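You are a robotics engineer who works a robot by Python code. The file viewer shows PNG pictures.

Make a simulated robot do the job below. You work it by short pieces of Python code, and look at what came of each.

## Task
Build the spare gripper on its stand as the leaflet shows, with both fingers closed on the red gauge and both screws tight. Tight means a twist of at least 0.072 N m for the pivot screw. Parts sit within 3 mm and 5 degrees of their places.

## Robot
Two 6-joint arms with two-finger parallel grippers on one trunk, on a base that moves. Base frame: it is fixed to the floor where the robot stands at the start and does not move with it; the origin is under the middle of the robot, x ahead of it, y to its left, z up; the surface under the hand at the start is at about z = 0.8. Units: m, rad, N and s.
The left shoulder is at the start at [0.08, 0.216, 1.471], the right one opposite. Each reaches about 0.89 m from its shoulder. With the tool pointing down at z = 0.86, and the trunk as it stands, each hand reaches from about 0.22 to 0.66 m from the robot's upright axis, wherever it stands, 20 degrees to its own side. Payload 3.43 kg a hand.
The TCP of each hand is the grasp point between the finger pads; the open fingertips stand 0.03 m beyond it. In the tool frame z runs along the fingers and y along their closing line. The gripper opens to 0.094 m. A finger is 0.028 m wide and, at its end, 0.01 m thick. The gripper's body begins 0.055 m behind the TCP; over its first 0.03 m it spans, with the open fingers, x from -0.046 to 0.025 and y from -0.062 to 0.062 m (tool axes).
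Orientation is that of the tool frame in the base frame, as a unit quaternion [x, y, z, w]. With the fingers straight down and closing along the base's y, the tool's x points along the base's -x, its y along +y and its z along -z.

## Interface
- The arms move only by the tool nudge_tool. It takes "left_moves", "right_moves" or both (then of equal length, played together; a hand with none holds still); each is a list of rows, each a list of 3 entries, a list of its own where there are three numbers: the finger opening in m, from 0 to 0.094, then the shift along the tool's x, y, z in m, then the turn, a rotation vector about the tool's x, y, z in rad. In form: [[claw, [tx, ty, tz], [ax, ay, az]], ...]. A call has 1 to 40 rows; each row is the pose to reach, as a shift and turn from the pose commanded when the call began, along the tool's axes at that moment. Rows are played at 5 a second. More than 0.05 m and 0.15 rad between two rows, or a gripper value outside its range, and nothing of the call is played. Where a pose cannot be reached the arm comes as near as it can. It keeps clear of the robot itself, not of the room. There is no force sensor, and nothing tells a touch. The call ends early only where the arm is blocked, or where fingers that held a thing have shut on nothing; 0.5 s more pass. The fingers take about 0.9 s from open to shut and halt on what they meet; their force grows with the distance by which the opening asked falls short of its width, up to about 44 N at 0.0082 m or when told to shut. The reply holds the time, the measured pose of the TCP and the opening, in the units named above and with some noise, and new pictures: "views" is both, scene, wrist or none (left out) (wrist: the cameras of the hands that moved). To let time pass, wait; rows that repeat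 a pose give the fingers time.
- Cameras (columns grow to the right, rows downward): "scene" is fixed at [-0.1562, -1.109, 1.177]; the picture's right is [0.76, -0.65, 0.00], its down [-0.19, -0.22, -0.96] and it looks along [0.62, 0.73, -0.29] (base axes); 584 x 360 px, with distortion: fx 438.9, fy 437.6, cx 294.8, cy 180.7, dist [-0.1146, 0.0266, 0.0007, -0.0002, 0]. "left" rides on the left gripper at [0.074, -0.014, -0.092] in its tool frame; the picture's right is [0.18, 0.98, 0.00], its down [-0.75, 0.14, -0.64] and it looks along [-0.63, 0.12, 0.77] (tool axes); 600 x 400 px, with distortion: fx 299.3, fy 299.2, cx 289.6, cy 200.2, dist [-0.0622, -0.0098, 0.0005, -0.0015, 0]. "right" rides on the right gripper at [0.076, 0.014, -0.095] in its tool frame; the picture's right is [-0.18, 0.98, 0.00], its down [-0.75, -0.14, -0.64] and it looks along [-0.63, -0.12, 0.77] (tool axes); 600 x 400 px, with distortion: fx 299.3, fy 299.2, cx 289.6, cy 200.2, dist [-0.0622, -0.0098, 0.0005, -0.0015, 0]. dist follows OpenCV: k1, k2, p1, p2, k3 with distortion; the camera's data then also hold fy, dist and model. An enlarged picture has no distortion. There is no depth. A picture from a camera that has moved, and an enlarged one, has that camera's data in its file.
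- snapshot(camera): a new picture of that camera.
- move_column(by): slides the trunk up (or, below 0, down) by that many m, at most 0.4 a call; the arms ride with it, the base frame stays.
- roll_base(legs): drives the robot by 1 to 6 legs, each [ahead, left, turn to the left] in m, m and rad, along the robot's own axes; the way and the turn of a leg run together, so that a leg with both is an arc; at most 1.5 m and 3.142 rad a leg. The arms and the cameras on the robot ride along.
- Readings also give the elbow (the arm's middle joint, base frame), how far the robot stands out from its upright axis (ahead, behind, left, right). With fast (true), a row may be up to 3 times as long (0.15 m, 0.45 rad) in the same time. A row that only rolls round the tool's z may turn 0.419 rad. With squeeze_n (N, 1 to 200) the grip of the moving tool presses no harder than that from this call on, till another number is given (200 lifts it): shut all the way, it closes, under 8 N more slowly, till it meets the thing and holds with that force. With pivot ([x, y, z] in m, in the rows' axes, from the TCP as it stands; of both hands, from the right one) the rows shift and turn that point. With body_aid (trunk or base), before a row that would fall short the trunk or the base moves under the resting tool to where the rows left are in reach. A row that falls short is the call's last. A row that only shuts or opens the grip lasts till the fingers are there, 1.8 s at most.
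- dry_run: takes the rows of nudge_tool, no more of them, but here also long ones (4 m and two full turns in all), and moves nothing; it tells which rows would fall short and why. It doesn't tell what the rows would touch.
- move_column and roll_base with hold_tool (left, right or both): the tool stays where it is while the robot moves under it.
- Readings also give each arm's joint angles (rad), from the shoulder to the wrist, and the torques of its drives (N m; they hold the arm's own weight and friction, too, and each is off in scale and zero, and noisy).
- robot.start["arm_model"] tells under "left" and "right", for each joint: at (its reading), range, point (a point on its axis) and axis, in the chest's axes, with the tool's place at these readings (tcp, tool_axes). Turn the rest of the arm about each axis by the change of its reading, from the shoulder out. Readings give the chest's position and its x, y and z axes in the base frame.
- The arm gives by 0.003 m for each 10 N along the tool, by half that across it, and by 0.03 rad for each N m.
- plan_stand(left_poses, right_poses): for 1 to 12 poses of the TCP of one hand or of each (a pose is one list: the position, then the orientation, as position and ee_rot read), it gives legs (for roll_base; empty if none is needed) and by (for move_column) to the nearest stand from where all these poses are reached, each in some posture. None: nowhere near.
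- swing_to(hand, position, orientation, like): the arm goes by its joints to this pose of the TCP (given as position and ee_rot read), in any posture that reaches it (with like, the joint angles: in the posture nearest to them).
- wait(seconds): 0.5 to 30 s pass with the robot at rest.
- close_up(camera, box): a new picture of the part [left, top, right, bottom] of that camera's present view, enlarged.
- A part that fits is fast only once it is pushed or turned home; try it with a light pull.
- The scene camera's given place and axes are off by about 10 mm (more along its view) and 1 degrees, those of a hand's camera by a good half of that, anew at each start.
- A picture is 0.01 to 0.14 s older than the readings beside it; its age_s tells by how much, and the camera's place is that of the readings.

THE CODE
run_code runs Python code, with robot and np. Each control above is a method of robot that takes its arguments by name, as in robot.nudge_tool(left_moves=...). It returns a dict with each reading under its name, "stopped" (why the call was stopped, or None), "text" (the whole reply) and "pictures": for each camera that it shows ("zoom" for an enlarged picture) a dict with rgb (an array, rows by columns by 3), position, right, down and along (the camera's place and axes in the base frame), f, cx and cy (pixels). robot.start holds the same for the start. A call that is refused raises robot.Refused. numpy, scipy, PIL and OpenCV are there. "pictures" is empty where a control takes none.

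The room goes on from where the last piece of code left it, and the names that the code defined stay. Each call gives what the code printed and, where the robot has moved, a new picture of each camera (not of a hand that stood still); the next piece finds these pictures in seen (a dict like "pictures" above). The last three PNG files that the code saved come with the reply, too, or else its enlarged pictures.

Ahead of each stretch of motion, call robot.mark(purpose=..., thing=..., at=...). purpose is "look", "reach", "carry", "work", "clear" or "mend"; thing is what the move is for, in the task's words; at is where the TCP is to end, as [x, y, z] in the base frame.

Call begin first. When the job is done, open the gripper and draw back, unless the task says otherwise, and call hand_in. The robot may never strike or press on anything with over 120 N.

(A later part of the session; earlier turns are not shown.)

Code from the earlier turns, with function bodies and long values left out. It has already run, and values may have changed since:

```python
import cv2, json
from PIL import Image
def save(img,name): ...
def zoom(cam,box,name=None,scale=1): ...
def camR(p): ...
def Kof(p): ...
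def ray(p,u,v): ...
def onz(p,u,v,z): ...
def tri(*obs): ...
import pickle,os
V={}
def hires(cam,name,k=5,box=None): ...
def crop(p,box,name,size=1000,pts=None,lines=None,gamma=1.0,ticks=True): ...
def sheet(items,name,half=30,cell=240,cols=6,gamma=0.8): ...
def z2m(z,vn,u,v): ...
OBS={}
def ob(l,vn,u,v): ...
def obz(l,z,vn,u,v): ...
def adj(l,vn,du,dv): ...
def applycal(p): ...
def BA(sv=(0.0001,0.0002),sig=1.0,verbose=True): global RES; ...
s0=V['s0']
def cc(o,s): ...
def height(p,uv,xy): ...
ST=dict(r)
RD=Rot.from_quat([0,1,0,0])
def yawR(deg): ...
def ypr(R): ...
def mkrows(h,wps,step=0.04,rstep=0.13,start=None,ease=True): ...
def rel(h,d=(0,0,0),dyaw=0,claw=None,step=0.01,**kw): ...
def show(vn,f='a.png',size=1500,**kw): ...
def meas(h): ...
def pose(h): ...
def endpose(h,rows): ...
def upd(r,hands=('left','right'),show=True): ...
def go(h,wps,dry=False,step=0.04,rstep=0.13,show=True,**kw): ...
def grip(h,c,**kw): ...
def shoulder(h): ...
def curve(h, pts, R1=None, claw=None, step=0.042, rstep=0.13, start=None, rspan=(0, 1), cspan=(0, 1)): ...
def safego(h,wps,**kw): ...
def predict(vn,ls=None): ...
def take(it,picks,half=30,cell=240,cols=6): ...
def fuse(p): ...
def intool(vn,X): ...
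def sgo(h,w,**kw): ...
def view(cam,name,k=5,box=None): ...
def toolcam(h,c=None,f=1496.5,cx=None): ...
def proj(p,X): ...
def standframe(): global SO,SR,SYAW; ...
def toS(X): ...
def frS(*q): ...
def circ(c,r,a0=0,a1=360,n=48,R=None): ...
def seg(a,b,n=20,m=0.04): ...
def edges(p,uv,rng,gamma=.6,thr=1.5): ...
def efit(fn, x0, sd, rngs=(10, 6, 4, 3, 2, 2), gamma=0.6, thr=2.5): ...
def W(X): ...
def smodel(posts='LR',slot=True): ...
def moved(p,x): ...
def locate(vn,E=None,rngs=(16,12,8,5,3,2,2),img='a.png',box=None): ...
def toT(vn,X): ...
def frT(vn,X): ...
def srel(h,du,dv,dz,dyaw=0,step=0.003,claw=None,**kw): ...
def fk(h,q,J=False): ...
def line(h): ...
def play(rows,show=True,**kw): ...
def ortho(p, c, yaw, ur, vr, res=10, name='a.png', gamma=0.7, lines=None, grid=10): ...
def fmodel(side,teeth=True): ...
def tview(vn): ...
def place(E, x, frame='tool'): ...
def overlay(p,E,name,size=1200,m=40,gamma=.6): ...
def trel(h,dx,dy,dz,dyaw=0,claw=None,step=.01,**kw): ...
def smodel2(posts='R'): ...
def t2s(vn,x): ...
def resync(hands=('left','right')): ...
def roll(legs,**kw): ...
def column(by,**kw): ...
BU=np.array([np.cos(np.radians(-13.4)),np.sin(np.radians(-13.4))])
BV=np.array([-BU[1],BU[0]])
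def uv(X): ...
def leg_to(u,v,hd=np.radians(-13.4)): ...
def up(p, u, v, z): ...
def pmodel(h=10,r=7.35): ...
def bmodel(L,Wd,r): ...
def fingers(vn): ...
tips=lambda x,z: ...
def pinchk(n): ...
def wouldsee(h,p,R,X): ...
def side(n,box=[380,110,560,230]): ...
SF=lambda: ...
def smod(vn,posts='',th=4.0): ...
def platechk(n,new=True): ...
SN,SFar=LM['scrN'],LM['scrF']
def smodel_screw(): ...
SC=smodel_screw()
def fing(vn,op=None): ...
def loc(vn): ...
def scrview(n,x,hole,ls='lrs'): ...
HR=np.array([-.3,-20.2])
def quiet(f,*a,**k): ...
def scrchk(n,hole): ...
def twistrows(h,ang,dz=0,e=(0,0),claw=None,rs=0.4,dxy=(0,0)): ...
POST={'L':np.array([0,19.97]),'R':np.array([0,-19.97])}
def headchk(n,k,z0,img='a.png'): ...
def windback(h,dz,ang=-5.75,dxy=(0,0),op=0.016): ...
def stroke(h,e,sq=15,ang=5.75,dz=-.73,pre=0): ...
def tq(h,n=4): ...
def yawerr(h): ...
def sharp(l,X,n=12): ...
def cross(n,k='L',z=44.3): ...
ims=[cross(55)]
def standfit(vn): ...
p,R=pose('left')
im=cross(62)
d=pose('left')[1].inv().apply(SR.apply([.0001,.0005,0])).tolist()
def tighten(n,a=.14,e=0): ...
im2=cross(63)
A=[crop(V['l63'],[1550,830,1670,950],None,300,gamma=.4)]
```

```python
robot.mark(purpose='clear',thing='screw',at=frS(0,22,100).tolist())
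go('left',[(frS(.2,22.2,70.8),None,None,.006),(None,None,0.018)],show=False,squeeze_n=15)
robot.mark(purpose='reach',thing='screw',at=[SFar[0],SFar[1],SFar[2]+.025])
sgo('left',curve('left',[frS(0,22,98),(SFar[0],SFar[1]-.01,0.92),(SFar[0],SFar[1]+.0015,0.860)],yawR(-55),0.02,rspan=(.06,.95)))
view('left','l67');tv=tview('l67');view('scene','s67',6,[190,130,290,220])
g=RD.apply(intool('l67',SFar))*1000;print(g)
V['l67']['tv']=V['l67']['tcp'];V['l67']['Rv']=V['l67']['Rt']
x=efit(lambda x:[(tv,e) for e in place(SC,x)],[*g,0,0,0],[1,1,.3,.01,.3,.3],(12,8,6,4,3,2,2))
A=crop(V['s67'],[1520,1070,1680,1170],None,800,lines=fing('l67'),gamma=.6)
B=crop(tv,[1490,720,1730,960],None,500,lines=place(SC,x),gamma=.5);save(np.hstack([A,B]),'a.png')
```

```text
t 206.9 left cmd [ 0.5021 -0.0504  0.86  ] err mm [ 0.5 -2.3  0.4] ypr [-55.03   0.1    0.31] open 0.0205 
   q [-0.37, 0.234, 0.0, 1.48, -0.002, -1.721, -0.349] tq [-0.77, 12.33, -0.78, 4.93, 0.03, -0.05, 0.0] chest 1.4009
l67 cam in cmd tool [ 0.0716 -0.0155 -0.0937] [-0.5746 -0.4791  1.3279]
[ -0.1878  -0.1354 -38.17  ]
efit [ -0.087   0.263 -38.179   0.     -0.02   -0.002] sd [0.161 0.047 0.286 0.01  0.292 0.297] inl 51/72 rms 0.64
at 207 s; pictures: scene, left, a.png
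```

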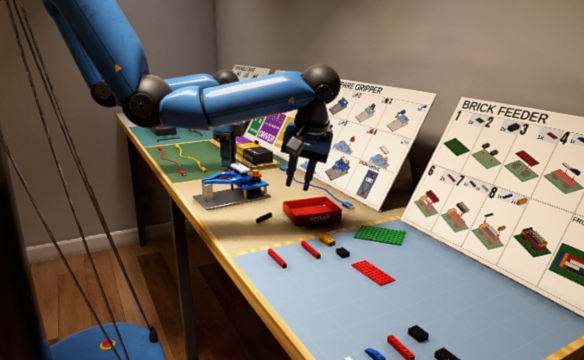

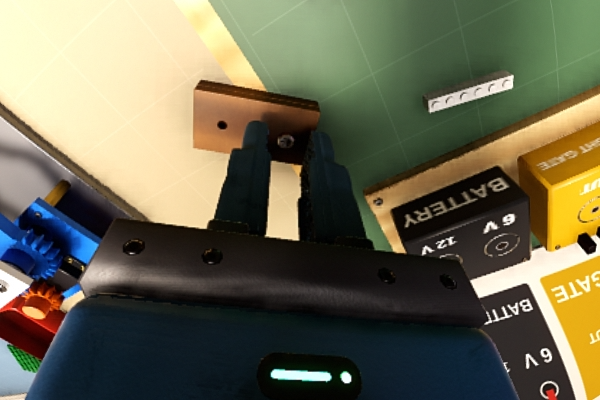

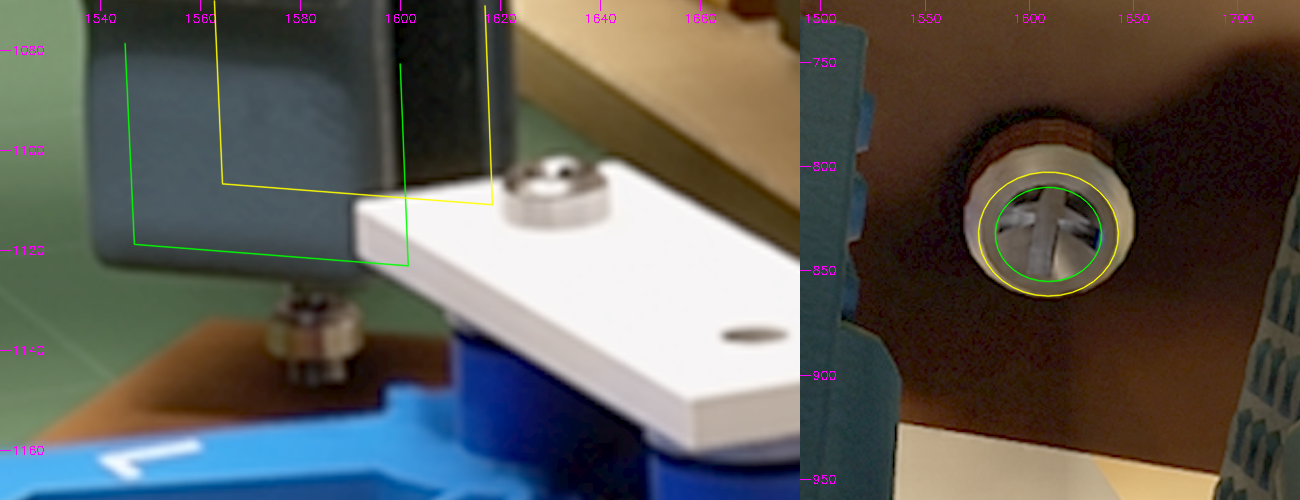

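```python
p,R=pose('left');d=(R*RD.inv()).apply([-.0002,.0002,-.0131])
go('left',[(p+d,None,0.016,.005),(None,None,0.0)],squeeze_n=15)
view('left','l68',5,[200,80,380,230]);tv=tview('l68');g=RD.apply(intool('l68',SFar))*1000;print(g)
x=efit(lambda x:[(tv,e) for e in place(SC,x)],[0,0,-25,0,0,0],[.5,.3,.7,.01,.3,.3],(8,6,4,3,2,2))
crop(tv,[1490,780,1730,1020],'b.png',400,lines=place(SC,x),gamma=.5);XS=x.copy()
assert .007<ST['left_opening']<.0092
robot.mark(purpose='carry',thing='screw',at=frS(0,-20,73).tolist())
p,R=pose('left');p1=p+[0,0,.012]
sgo('left',[(p1,None,None,.004)]+curve('left',[p+[0,0,.088],frS(3,0,101),frS(0.2,-18.3,97),frS(0.2,-18.3,81.5)],yawR(107),start=(p1,R),rspan=(.05,.92)))
x=scrchk(69,HR)
```

```text
t 208.7 left cmd [ 0.5021 -0.0501  0.8469] err mm [-0.4 -2.7  2.2] ypr [-55.03   0.3    0.41] open 0.008 
   q [-0.37, 0.234, 0.0, 1.443, -0.002, -1.682, -0.351] tq [-0.6, 12.48, -0.11, 4.97, -0.04, -0.03, -0.05] chest 1.4009
l68 cam in cmd tool [ 0.0722 -0.016  -0.0928] [-0.5742 -0.4767  1.3279]
[  0.4689   0.4168 -25.3107]
efit [  0.358  -0.048 -24.773  -0.      0.021  -0.004] sd [0.288 0.064 0.47  0.01  0.293 0.296] inl 46/72 rms 0.63
b.png origin 1490 780 scale 1.6667
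t 215.2 left cmd [ 0.4214 -0.2452  0.92  ] err mm [-0.3 -0.4  0.7] ypr [106.67   0.02   0.16] open 0.008 
   q [-0.771, 0.501, 0.0, 1.264, 0.0, -1.768, 2.875] tq [0.44, 16.67, -0.91, 4.67, 0.03, 0.08, -0.09] chest 1.4009
l69 tcp in stand [ -1.09 -19.89  82.71] ypr [116.24   0.04   0.08] cmd [  0.2 -18.3  81.5]
r69 tcp in stand [  43.73 -207.5    68.66] ypr [50.14 -3.33 19.83] cmd [  45. -205.   70.]
head top [ -1.22 -19.51  57.94 116.24   0.04   0.06]
at 215 s; pictures: scene, left, b.png, a.png
```

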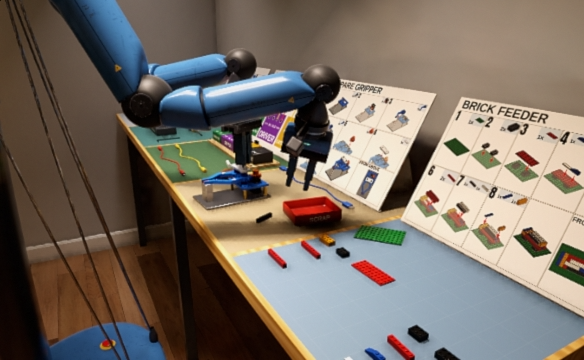

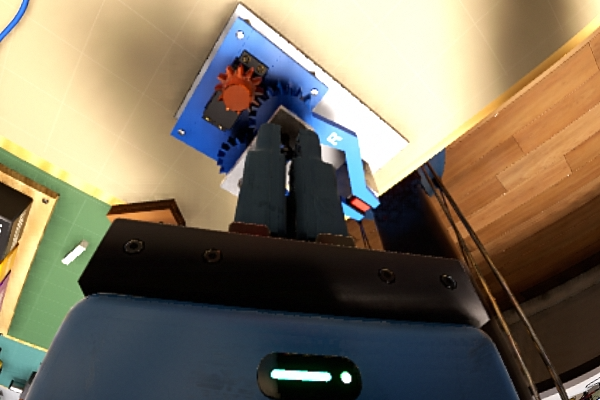

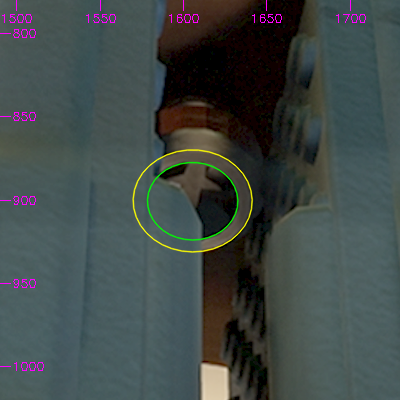

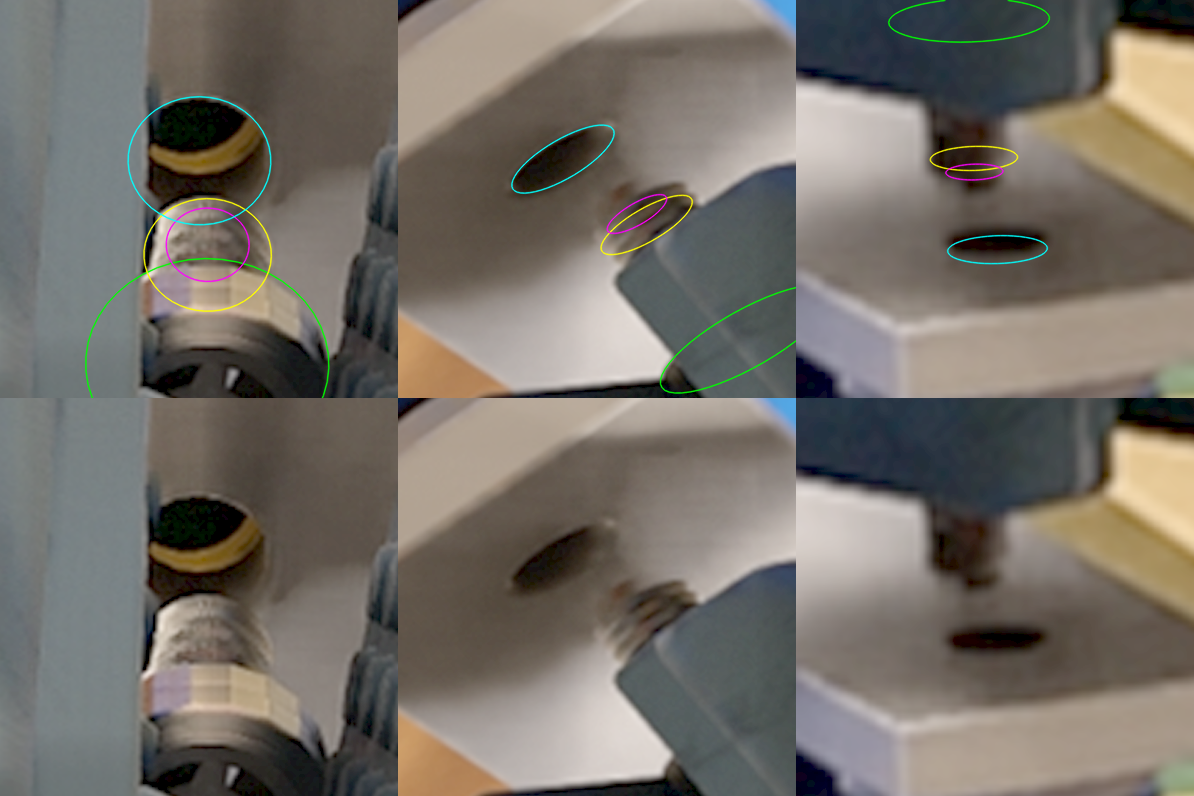

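```python
XS[0]+=.25;XS[2]-=.45
srel('left',1.0,-.75,-2.2)
x=scrchk(70,HR);os.replace('a.png','b.png');d=np.array([-.15,-20.1])-x[:2]
if np.linalg.norm(d)<.9:
    p,R=pose('left');dd=SR.apply([*(d*.6e-3),0])
    go('left',[(p+dd+[0,0,-.0007],),(p+dd+[0,0,-(x[2]-48.4)/1000],None,None,.0015)])
    x=scrchk(71,HR)
```

```text
t 215.6 left cmd [ 0.4223 -0.2461  0.9178] err mm [ 0.  -1.3  0. ] ypr [106.67   0.02   0.16] open 0.008 
   q [-0.77, 0.506, 0.0, 1.251, 0.0, -1.758, 2.873] tq [-0.11, 16.69, -0.32, 5.17, 0.05, 0.08, 0.0] chest 1.4009
l70 tcp in stand [  0.34 -20.86  80.44] ypr [116.23   0.07   0.11] cmd [  1.2  -19.05  79.3 ]
r70 tcp in stand [  43.73 -207.59   68.62] ypr [50.13 -3.33 19.84] cmd [  45. -205.   70.]
head top [  0.07 -20.26  55.22 116.23   0.07   0.08]
t 217.3 left cmd [ 0.4221 -0.246   0.911 ] err mm [-0.4 -3.1  0.6] ypr [106.67   0.02   0.16] open 0.008 
   q [-0.77, 0.504, 0.0, 1.232, 0.0, -1.737, 2.873] tq [-0.87, 15.26, -0.8, 4.78, 0.17, -0.22, -0.04] chest 1.4009
l71 tcp in stand [  0.28 -20.73  73.44] ypr [116.27  -0.04   0.07] cmd [  1.07 -18.96  72.48]
r71 tcp in stand [  43.93 -207.29   68.49] ypr [50.15 -3.35 19.84] cmd [  45. -205.   70.]
head top [  0.07 -20.13  48.21 116.27  -0.04   0.06]
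at 217 s; pictures: scene, left, b.png, a.png
```

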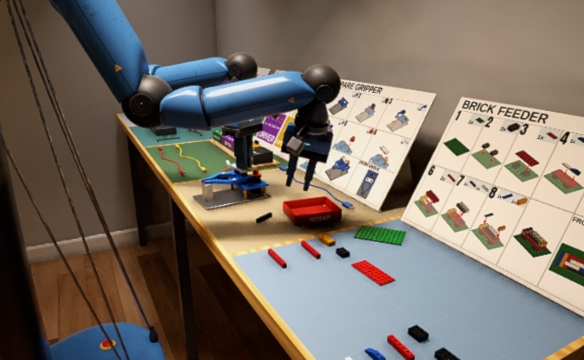

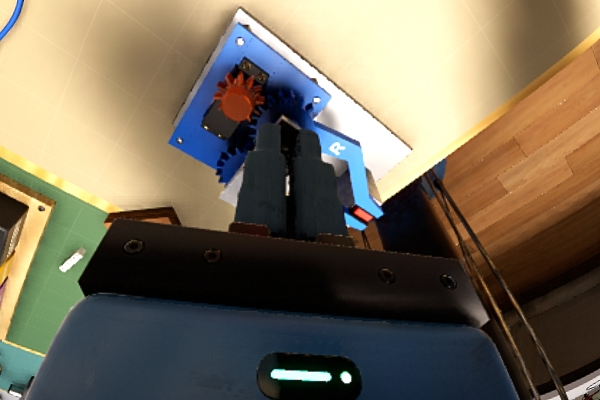

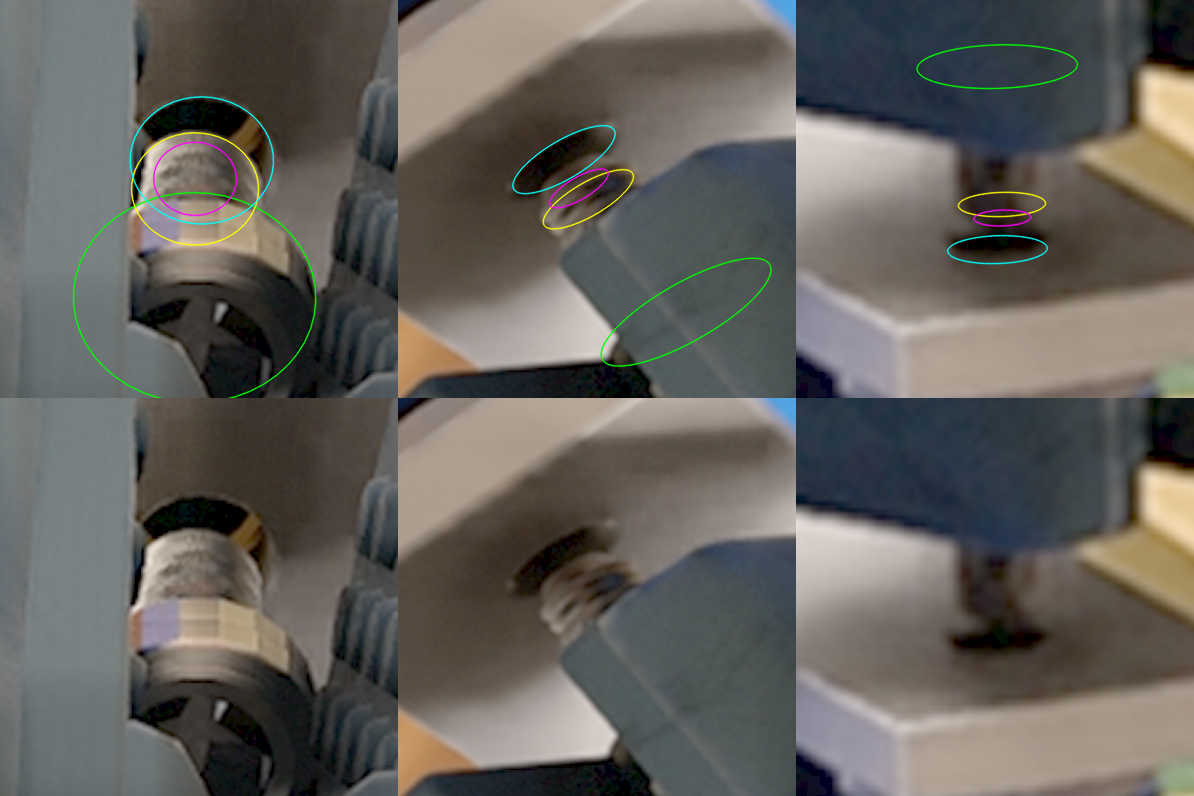

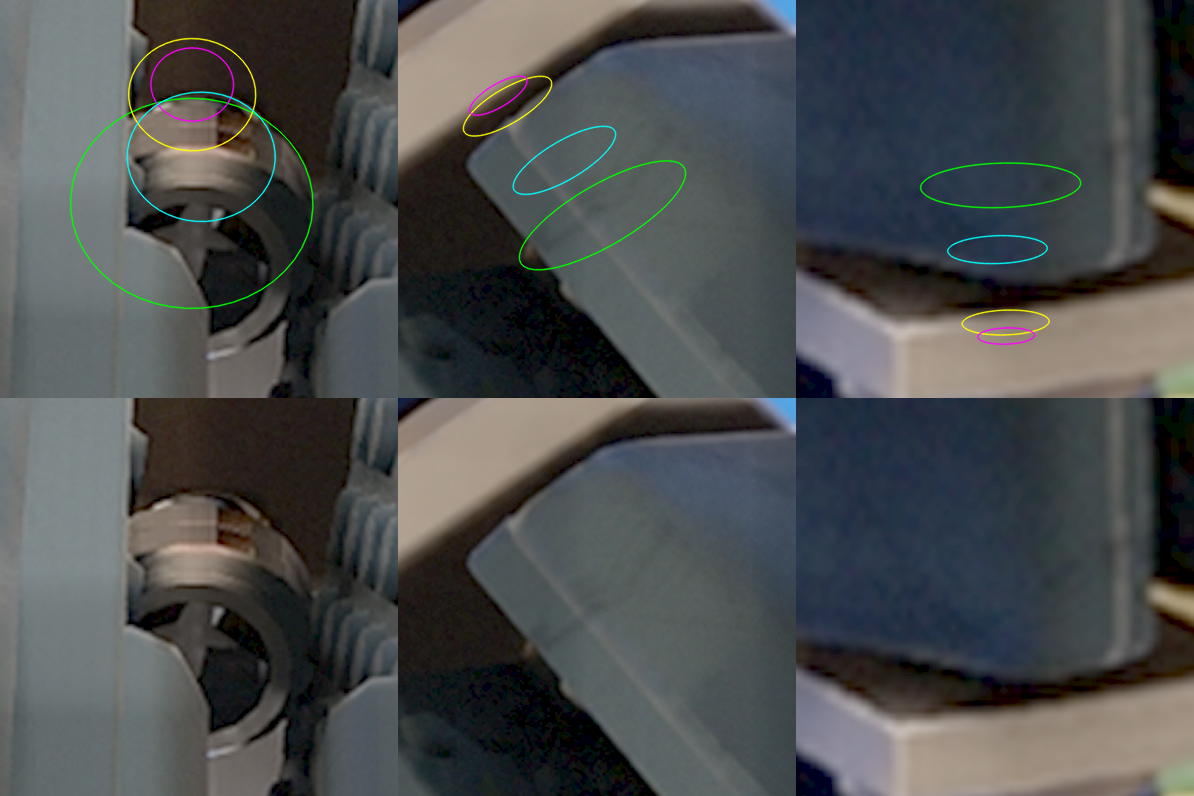

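```python
robot.mark(purpose='work',thing='screw',at=frS(0,-20,71).tolist())
rows=twistrows('left',5.75,-0.7,(.4,0));rows=[[0.0,[0,0,.0005],[0,0,0]]]+[[c,[t[0],t[1],t[2]+.0005],a] for c,t,a in rows]
r=robot.dry_run(left_moves=rows);print(r['text']);assert 'every row is in reach' in r['text']
play({'left':rows},show=False);windback('left',1.4,dxy=(-.3,.3));x,e=headchk(72,'R',47.4,'/tmp/h72.png');ims=['/tmp/h72.png']
def cycle(n,x,e,sq=15):
    d=[-e[0]*.5e-3,e[1]*.5e-3,0]
    rows=[[0.016,d,[0,0,0]],[0.0,d,[0,0,0]]]+[[0.0,(np.array(t)+d).tolist(),a] for c,t,a in twistrows('left',5.75,-.7)]
    play({'left':rows},show=False,squeeze_n=sq);print(ST['left_joint torques'],ST['left_opening'])
    windback('left',0);ims.append('/tmp/h%d.png'%n);return headchk(n,'R',x[2]-.7,ims[-1])
for n in(73,74):
    z=x[2];x,e=cycle(n,x,e)
    if z-x[2]<.25:break
save(np.hstack([np.array(Image.open(f))[:,400:] for f in ims]),'a.png')
```

```text
every row is in reach
t 225.9 left cmd [ 0.4221 -0.2455  0.9112] err mm [-0.3 -2.  -0.9] ypr [106.99   0.09   0.07] open 0.0162 
   q [-0.771, 0.503, 0.0, 1.23, 0.0, -1.735, 2.882] tq [0.15, 16.71, -0.28, 4.42, 0.12, 0.1, -0.11] chest 1.4018
l72 tcp in stand [ -0.5  -20.57  72.82] ypr [116.74   0.11   0.11] cmd [  0.92 -18.52  72.68]
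head top [  0.07 -19.92  47.22] in hand [  0.27  -0.83 -25.6 ]
[0.31, 17.65, -0.56, 5.53, -0.21, 0.21, 0.05] 0.008
t 235.0 left cmd [ 0.4224 -0.2452  0.9105] err mm [ 0.2 -3.   1.8] ypr [107.25   0.28   0.2 ] open 0.016 
   q [-0.768, 0.51, 0.0, 1.223, 0.002, -1.738, 2.88] tq [0.01, 16.46, -1.02, 4.73, -0.05, 0.1, -0.04] chest 1.4018
l73 tcp in stand [  0.88 -21.04  73.72] ypr [116.72   0.22   0.19] cmd [  1.23 -18.21  71.98]
head top [ -0.04 -19.98  46.65] in hand [  1.24   0.27 -27.08]
[1.74, 16.66, -0.79, 5.38, -0.82, -0.06, -0.06] 0.008
t 243.8 left cmd [ 0.4221 -0.2447  0.9098] err mm [ 0.2 -0.9 -0.2] ypr [107.15   0.09   0.07] open 0.0161 
   q [-0.768, 0.501, 0.0, 1.232, -0.002, -1.735, 2.88] tq [-0.1, 16.2, -0.07, 4.85, 0.06, 0.06, -0.07] chest 1.4005
l74 tcp in stand [  0.4  -19.28  72.27] ypr [116.82  -0.     0.13] cmd [  0.83 -17.72  71.28]
head top [ -0.01 -19.97  45.88] in hand [ -0.48   0.7  -26.39]
at 244 s; pictures: scene, left, h73.png, h74.png, a.png
```

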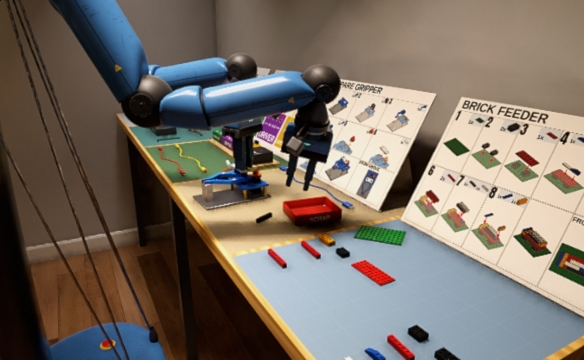

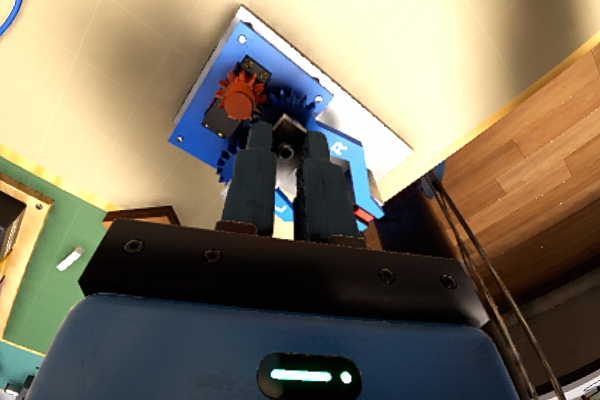

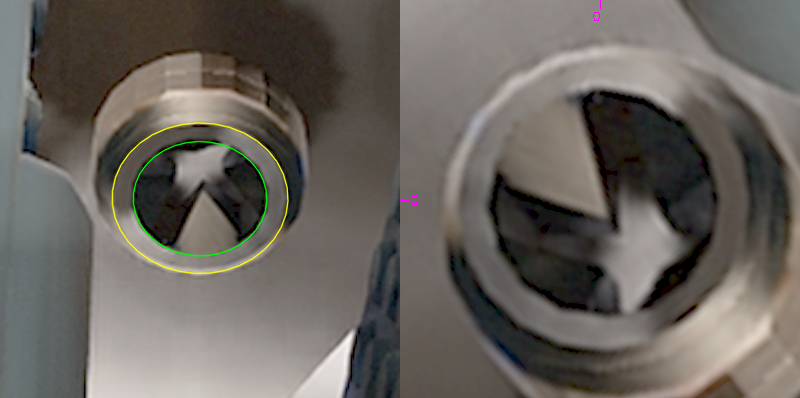

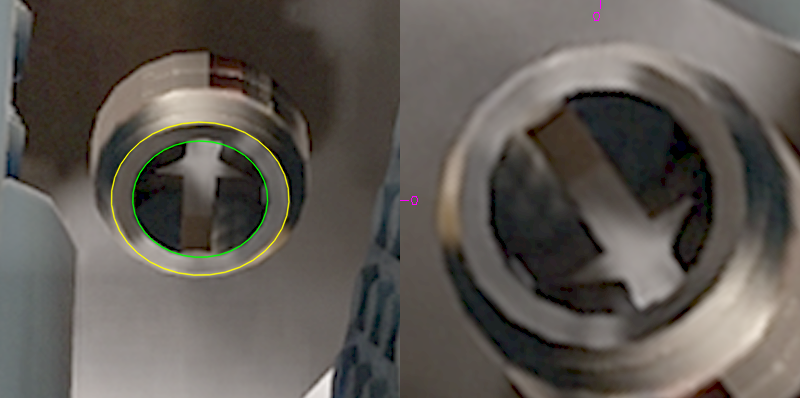

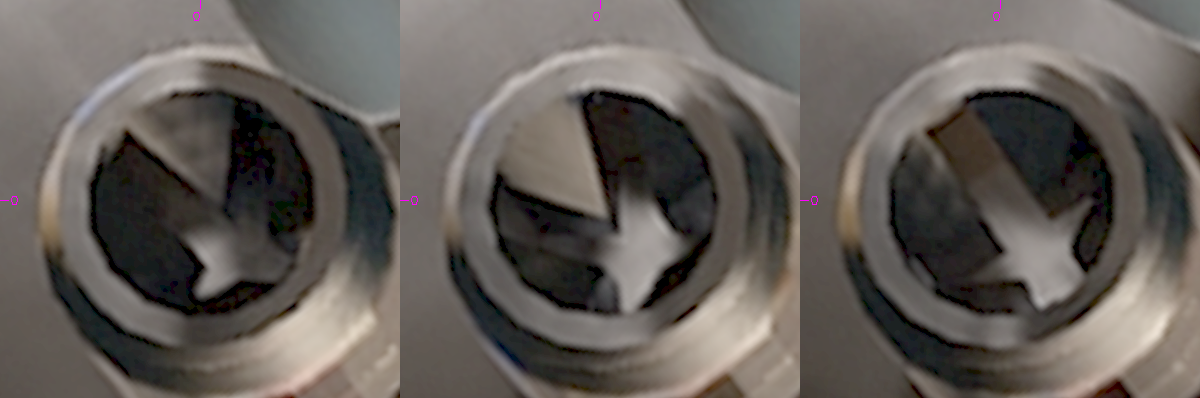

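```python
_save=save
def headchk(n,k,z0,img=None):
    l='l%d'%n;quiet(view,'left',l,5,[100,10,500,230]);quiet(loc,l)
    x=quiet(efit,lambda x:[(V[l],e) for e in place(SC,x,'stand')],[*POST[k],z0,0,0,0],[.15,.15,1,.01,.2,.2],(8,6,4,3,2,2),.45,1.5)
    e=RD.apply(toT(l,W(x[:3])))*1000;print('head top',x[:3].round(2),'in hand',e.round(2))
    HI.append(ortho(V[l],W(x[:3]),SYAW,(-5,5),(-5,5),30,None,.45,grid=100)[:298]);return x,e
HI=[]
x,e=cycle(75,x,e);x,e=cycle(76,x,e)
save(np.hstack(HI),'a.png')
```

```text
[0.2, 18.73, -0.72, 5.33, -0.41, 0.09, 0.07] 0.0078
t 252.1 left cmd [ 0.4218 -0.245   0.9091] err mm [-0.3 -1.5  0.9] ypr [106.99   0.02   0.16] open 0.016 
   q [-0.768, 0.503, 0.0, 1.23, 0.0, -1.733, 2.878] tq [-0.53, 15.66, -0.81, 4.48, -0.11, 0.0, 0.02] chest 1.4005
l75 tcp in stand [  0.65 -19.4   72.09] ypr [116.71   0.02   0.1 ] cmd [  0.63 -18.09  70.58]
head top [ -0.02 -19.97  45.16] in hand [ -0.26   0.86 -26.93]
[-0.1, 15.91, -0.83, 4.22, 0.09, 0.34, -0.11] 0.0077
t 261.1 left cmd [ 0.4215 -0.2453  0.9084] err mm [ 0.8 -2.3  1.2] ypr [107.25   0.25   0.04] open 0.0156 
   q [-0.77, 0.504, 0.0, 1.222, 0.002, -1.73, 2.883] tq [-0.25, 15.66, -0.56, 4.97, -0.13, 0.05, -0.02] chest 1.4005
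l76 tcp in stand [  0.   -20.64  70.85] ypr [116.85   0.22   0.17] cmd [  0.3  -18.4   69.88]
head top [ -0.03 -19.99  44.43] in hand [  0.5   -0.34 -26.42]
at 261 s; pictures: scene, a.png
```

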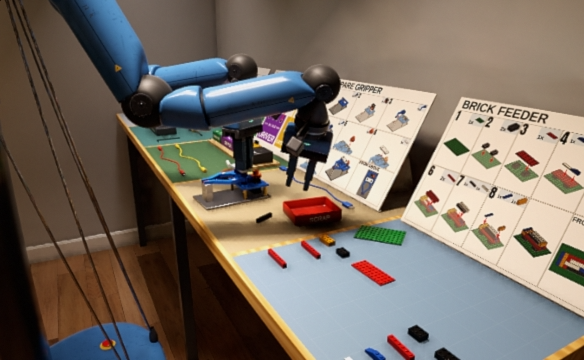

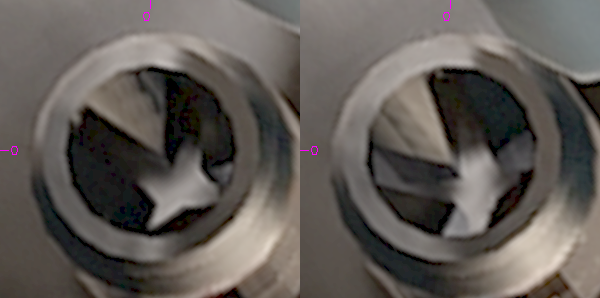

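```python
d=[-.00025,-.00015,-.0002]
play({'left':[[0.016,d,[0,0,0]],[0.0,d,[0,0,0]]]},show=False,squeeze_n=15)
HI=[cv2.resize(cross(77,'R'),(280,280))]
for i in range(4):
    play({'left':twistrows('left',.6,0)},show=False);print(ST['left_joint torques'],ST['left_joint angles'][6]);HI.append(cv2.resize(cross(78+i,'R'),(280,280)))
save(np.hstack(HI),'a.png')
```

```text
l77 tcp in stand [  0.1  -20.09  70.93] ypr [116.64   0.18   0.19] cmd [  0.33 -18.11  70.08]
head [ -0.09 -20.01  44.41] in hand [  0.04   0.07 -26.52]
[0.02, 17.66, -0.77, 5.32, -0.12, 0.22, 0.03] 2.281
l78 tcp in stand [  0.18 -20.02  70.94] ypr [82.4   0.14  0.23] cmd [  0.33 -18.11  70.08]
head [  0.08 -19.94  44.33] in hand [ -0.01   0.02 -26.61]
[-0.43, 17.05, -0.46, 4.73, 0.15, -0.09, 0.04] 1.679
l79 tcp in stand [  0.11 -20.12  71.  ] ypr [47.93 -0.08  0.34] cmd [  0.33 -18.11  70.08]
head [  0.12 -20.04  44.37] in hand [ -0.06  -0.05 -26.63]
[-0.1, 17.92, -0.78, 5.02, 0.0, 0.14, -0.05] 1.075
l80 tcp in stand [  0.23 -20.02  70.92] ypr [13.43  0.03  0.1 ] cmd [  0.33 -18.11  70.08]
head [  0.02 -19.98  44.5 ] in hand [ -0.18   0.04 -26.42]
[-0.7, 16.04, -0.67, 5.36, 0.18, -0.26, -0.02] 0.475
l81 tcp in stand [  0.05 -20.14  70.76] ypr [-20.94  -0.05   0.06] cmd [  0.33 -18.11  70.08]
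head [ -0.03 -20.07  44.09] in hand [ -0.11  -0.01 -26.67]
at 266 s; pictures: scene, left, a.png
```

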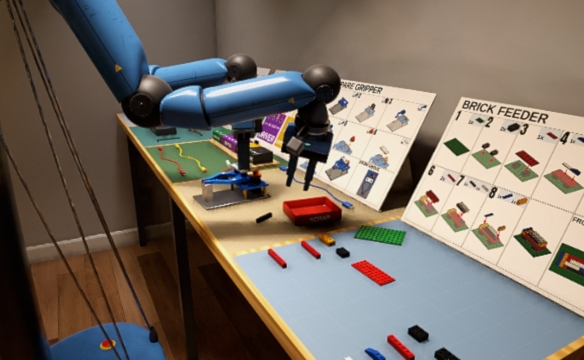

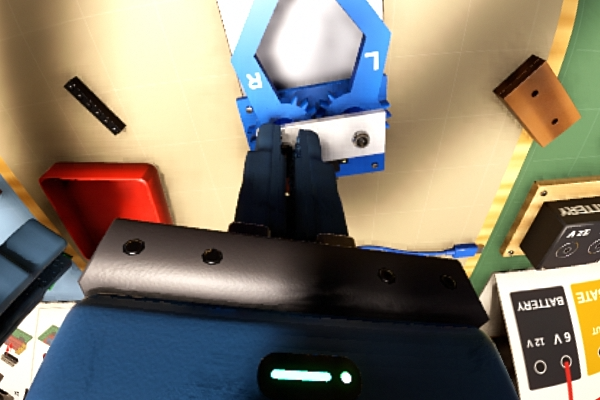

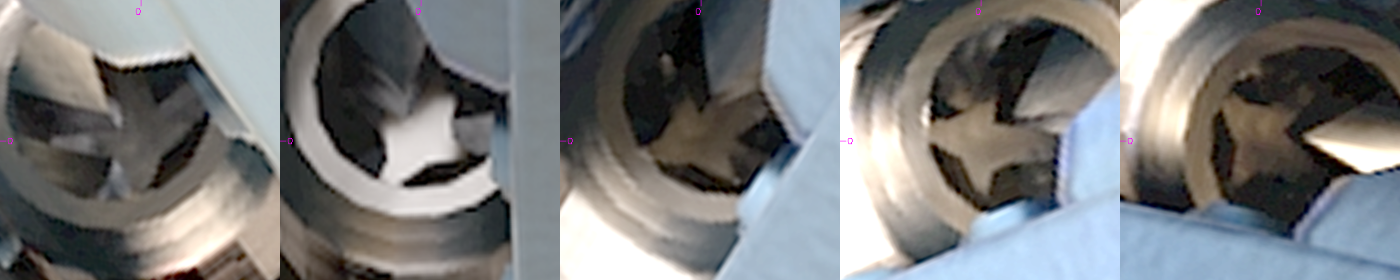

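```python
HI=HI[-1:]
for i in range(3):
    play({'left':twistrows('left',.6,0)},show=False);print(ST['left_joint torques'],ST['left_joint angles'][6]);HI.append(cv2.resize(cross(82+i,'R'),(280,280)))
B=[crop(V['l%d'%n],[1555,835,1665,945],None,280,gamma=.4,ticks=False)[:279,:279] for n in(80,81,82,83,84)]
save(np.hstack(HI),'a.png');save(np.hstack(B),'b.png')
```

```text
[-0.53, 18.35, -0.25, 5.49, -0.17, 0.17, -0.02] -0.122
l82 tcp in stand [  0.28 -20.17  70.83] ypr [-55.22   0.17   0.18] cmd [  0.33 -18.11  70.08]
head [  0.01 -19.99  44.42] in hand [ -0.19  -0.09 -26.4 ]
[-2.34, 16.06, -1.0, 5.49, 0.65, -0.18, -0.07] -0.719
l83 tcp in stand [  0.17 -19.77  71.16] ypr [-89.42   0.07   0.08] cmd [  0.33 -18.11  70.08]
head [  0.09 -19.96  44.27] in hand [  0.22  -0.05 -26.88]
[-1.14, 15.05, -0.8, 4.22, 0.26, -0.27, -0.01] -1.323
l84 tcp in stand [ -0.03 -20.54  71.82] ypr [-124.19    0.01    0.4 ] cmd [  0.33 -18.11  70.08]
head [  0.04 -19.98  44.35] in hand [ -0.37  -0.13 -27.47]
at 268 s; pictures: scene, left, a.png, b.png
```

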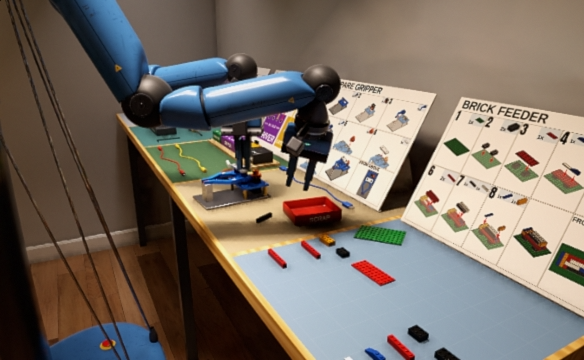

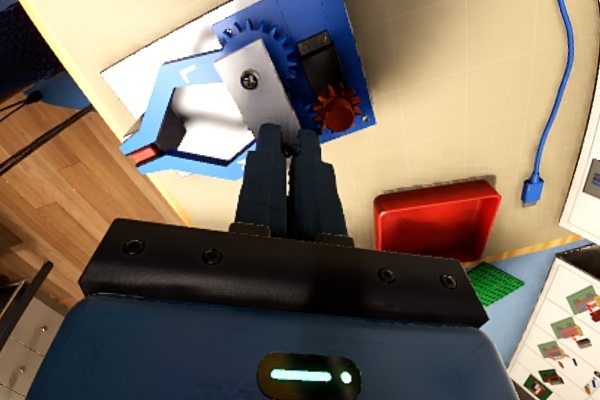

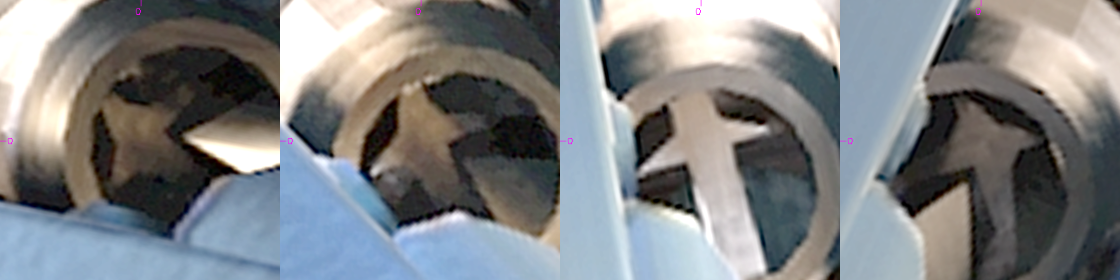

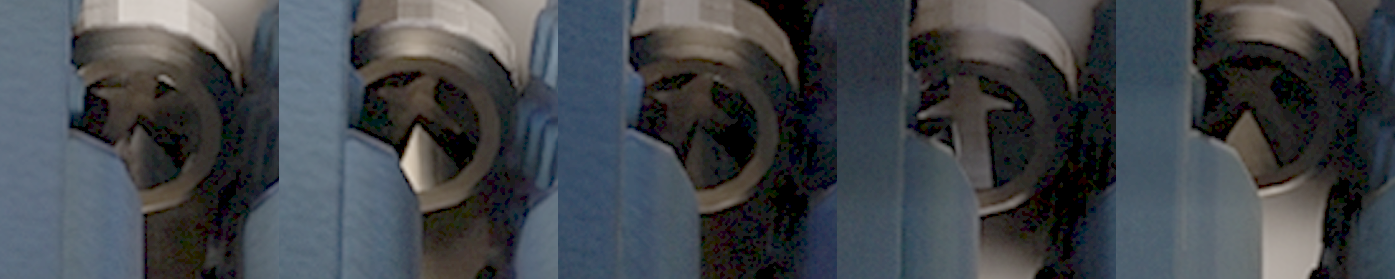

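```python
TIP=tri((V['r24'],942/.4466,113/.4466),(V['r25'],764/.3275,360/.3275),(V['l0'],*OBS['sdtip']['l0']),(V['l1'],*OBS['sdtip']['l1']),(s0,*OBS['sdtip']['s0']));print(TIP);TIP=TIP[0]
A=[ortho(V[v],[*TIP[:2],z],76.2,(-10,240),(-28,28),5.5,None,.6) for v,z in(('l24',.815),('l27',.815),('r25',.807))]
save(np.vstack(A),'a.png')
B=[]
for v in('r24','r25','l1','l18'):
    m=proj(V[v],TIP+[.0015,.006,0])[0].round();B.append(crop(V[v],[*(m-70),*(m+70)],None,350,gamma=.45)[:349,:349])
save(np.hstack(B),'b.png')
```

```text
(array([0.7062, 0.4654, 0.8046]), [0.00027, 0.00062, 0.00011, 0.00042, 0.00094])
at 268 s; pictures: a.png, b.png
```

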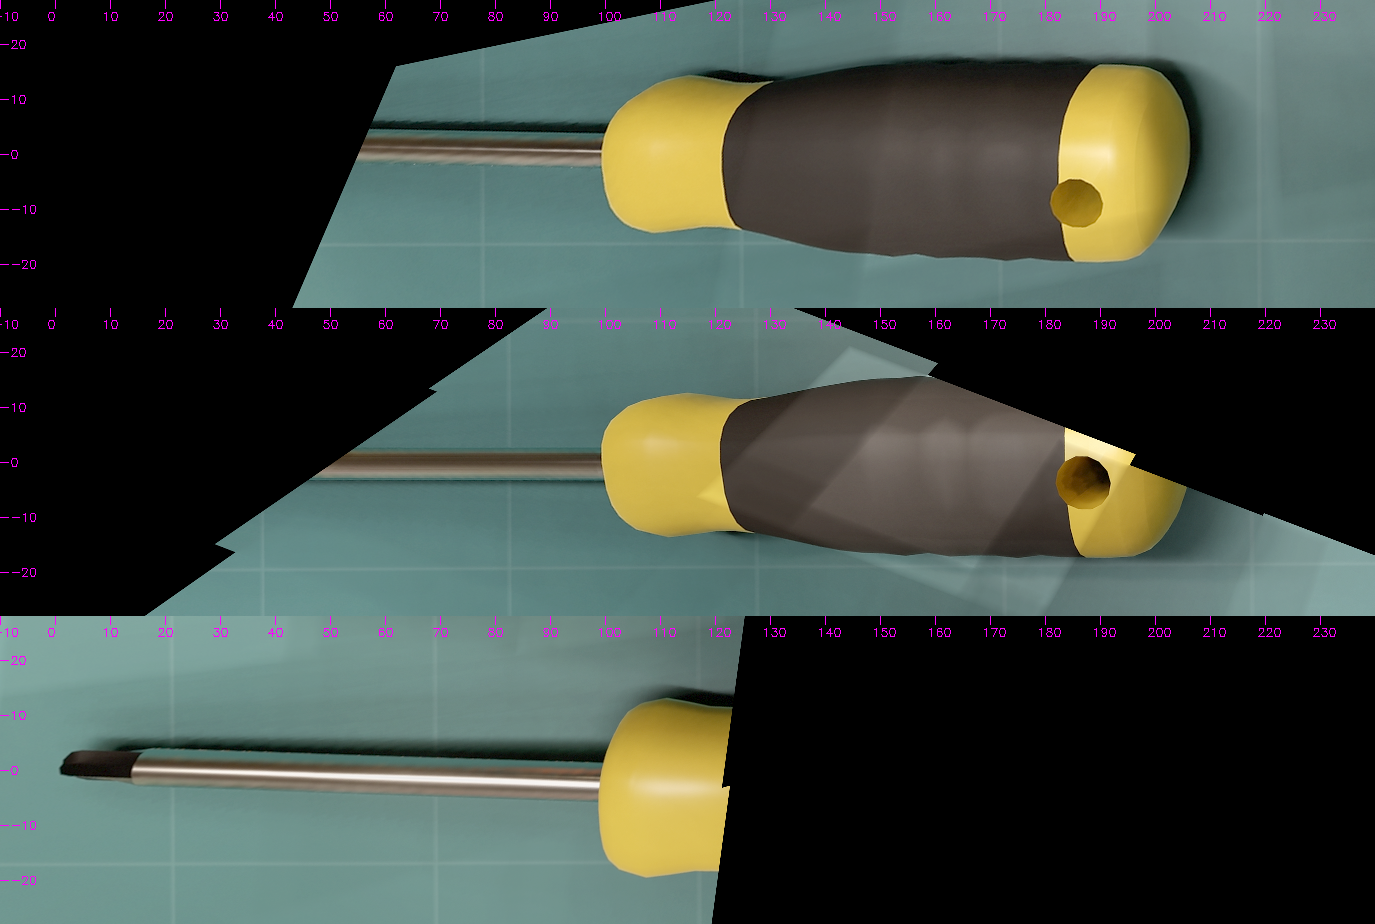

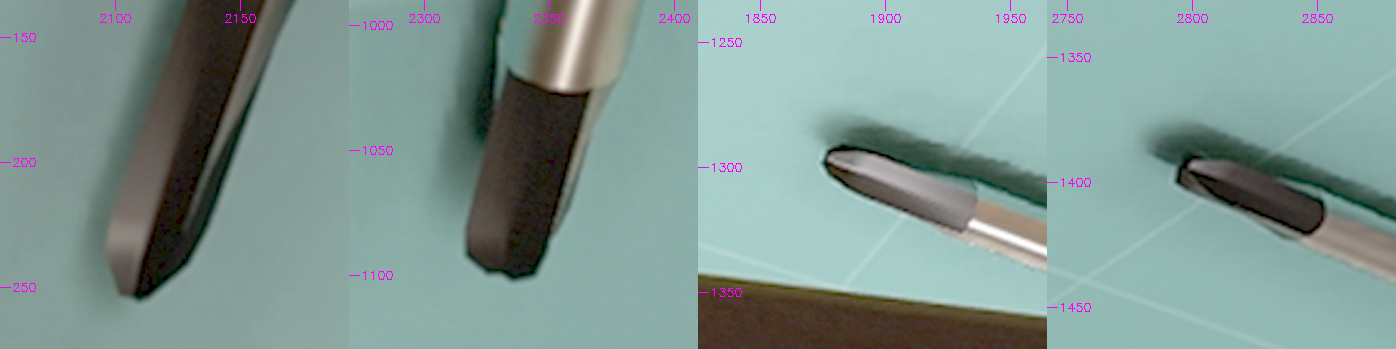

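```python
def B3(u,v,z): return np.array([*(u*BU+v*BV),z])
def both(wl,wr,**kw):
    a,b=mkrows('left',wl,.04,.148),mkrows('right',wr,.04,.148);n=max(len(a),len(b));a+=[a[-1]]*(n-len(a));b+=[b[-1]]*(n-len(b))
    r=robot.dry_run(left_moves=a,right_moves=b)
    if 'every row is in reach' not in r['text']: raise RuntimeError(r['text'])
    return play({'left':a,'right':b},**kw)
SDD=np.array([np.cos(np.radians(76.0)),np.sin(np.radians(76.0)),0.066]);SDD/=np.linalg.norm(SDD);SDG=TIP+.136*SDD;print(SDG,uv(SDG))
robot.mark(purpose='clear',thing='screw',at=B3(.57,.25,.945).tolist())
grip('left',0.02,show=False)
both(curve('left',[frS(.3,-18,104),B3(.52,.1,.945),B3(.572,.25,.945)],yawR(-10),0.056,rspan=(.12,1),cspan=(.3,1)),
     curve('right',[B3(.54,-.32,.945),B3(.57,-.27,.955)],yawR(31.6),0.06))
view('scene','s85',6,[190,130,290,220]);show('s85','a.png',1000)
robot.mark(purpose='reach',thing='screwdriver',at=[*SDG[:2],.834])
roll(leg_to(.015,.50))
sgo('left',curve('left',[(*SDG[:2],.93),(*SDG[:2],.885)],yawR(76)))
view('left','l86');show('l86','b.png',1200)
```

```text
[0.7391 0.5971 0.8136] [0.581 0.752]
t 273.7 left cmd [0.6144 0.1106 0.945 ] err mm [ 0.5 -2.9  1.4] ypr [-10.21  -0.12   0.1 ] open 0.0546 
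   q [0.052, 0.382, 0.0, 1.536, -0.002, -1.918, 0.01] tq [-0.13, 15.4, -0.55, 4.47, 0.12, 0.05, -0.02] chest 1.4008
t 273.7 right cmd [ 0.4919 -0.3947  0.955 ] err mm [-1.6 -1.   0.3] ypr [31.69 -0.22  0.06] open 0.0599 
   q [0.133, 0.396, 0.0, 1.543, 0.003, -1.937, -0.925] tq [-1.19, 11.72, -0.07, 3.21, -0.07, 0.08, -0.04] chest 1.4008
a.png origin 1343 902 scale 1.6502
t 277.3 left cmd [0.7356 0.599  0.9453] err mm [-0.2  0.1 -0.5] ypr [-9.64  0.11  0.01] open 0.0546 
   q [0.054, 0.38, 0.0, 1.538, 0.0, -1.92, 0.01] tq [0.1, 14.04, 0.09, 4.39, 0.07, -0.04, -0.05] chest 1.4021
t 277.3 right cmd [0.6161 0.0936 0.9554] err mm [ 0.2 -0.6  0.4] ypr [32.27  0.06  0.22] open 0.0599 
   q [0.133, 0.396, 0.0, 1.543, 0.003, -1.937, -0.925] tq [-1.12, 11.49, 0.14, 3.36, -0.13, 0.12, -0.07] chest 1.4021
[0.1354, 0.4924, -0.235] [0.612, 0.361, 0.339, 0.355] {}
t 280.2 left cmd [0.7391 0.5971 0.885 ] err mm [0.7 0.3 0.8] ypr [75.78  0.14  0.18] open 0.0546 
   q [0.052, 0.37, 0.0, 1.365, -0.002, -1.738, 1.504] tq [0.07, 13.96, -0.75, 4.59, 0.05, 0.06, -0.07] chest 1.4011
l86 cam in cmd tool [ 0.0757 -0.0144 -0.0928] [-0.5839 -0.4822  1.3299]
b.png origin 0 0 scale 0.3572
at 280 s; pictures: scene, right, left, a.png, b.png
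```

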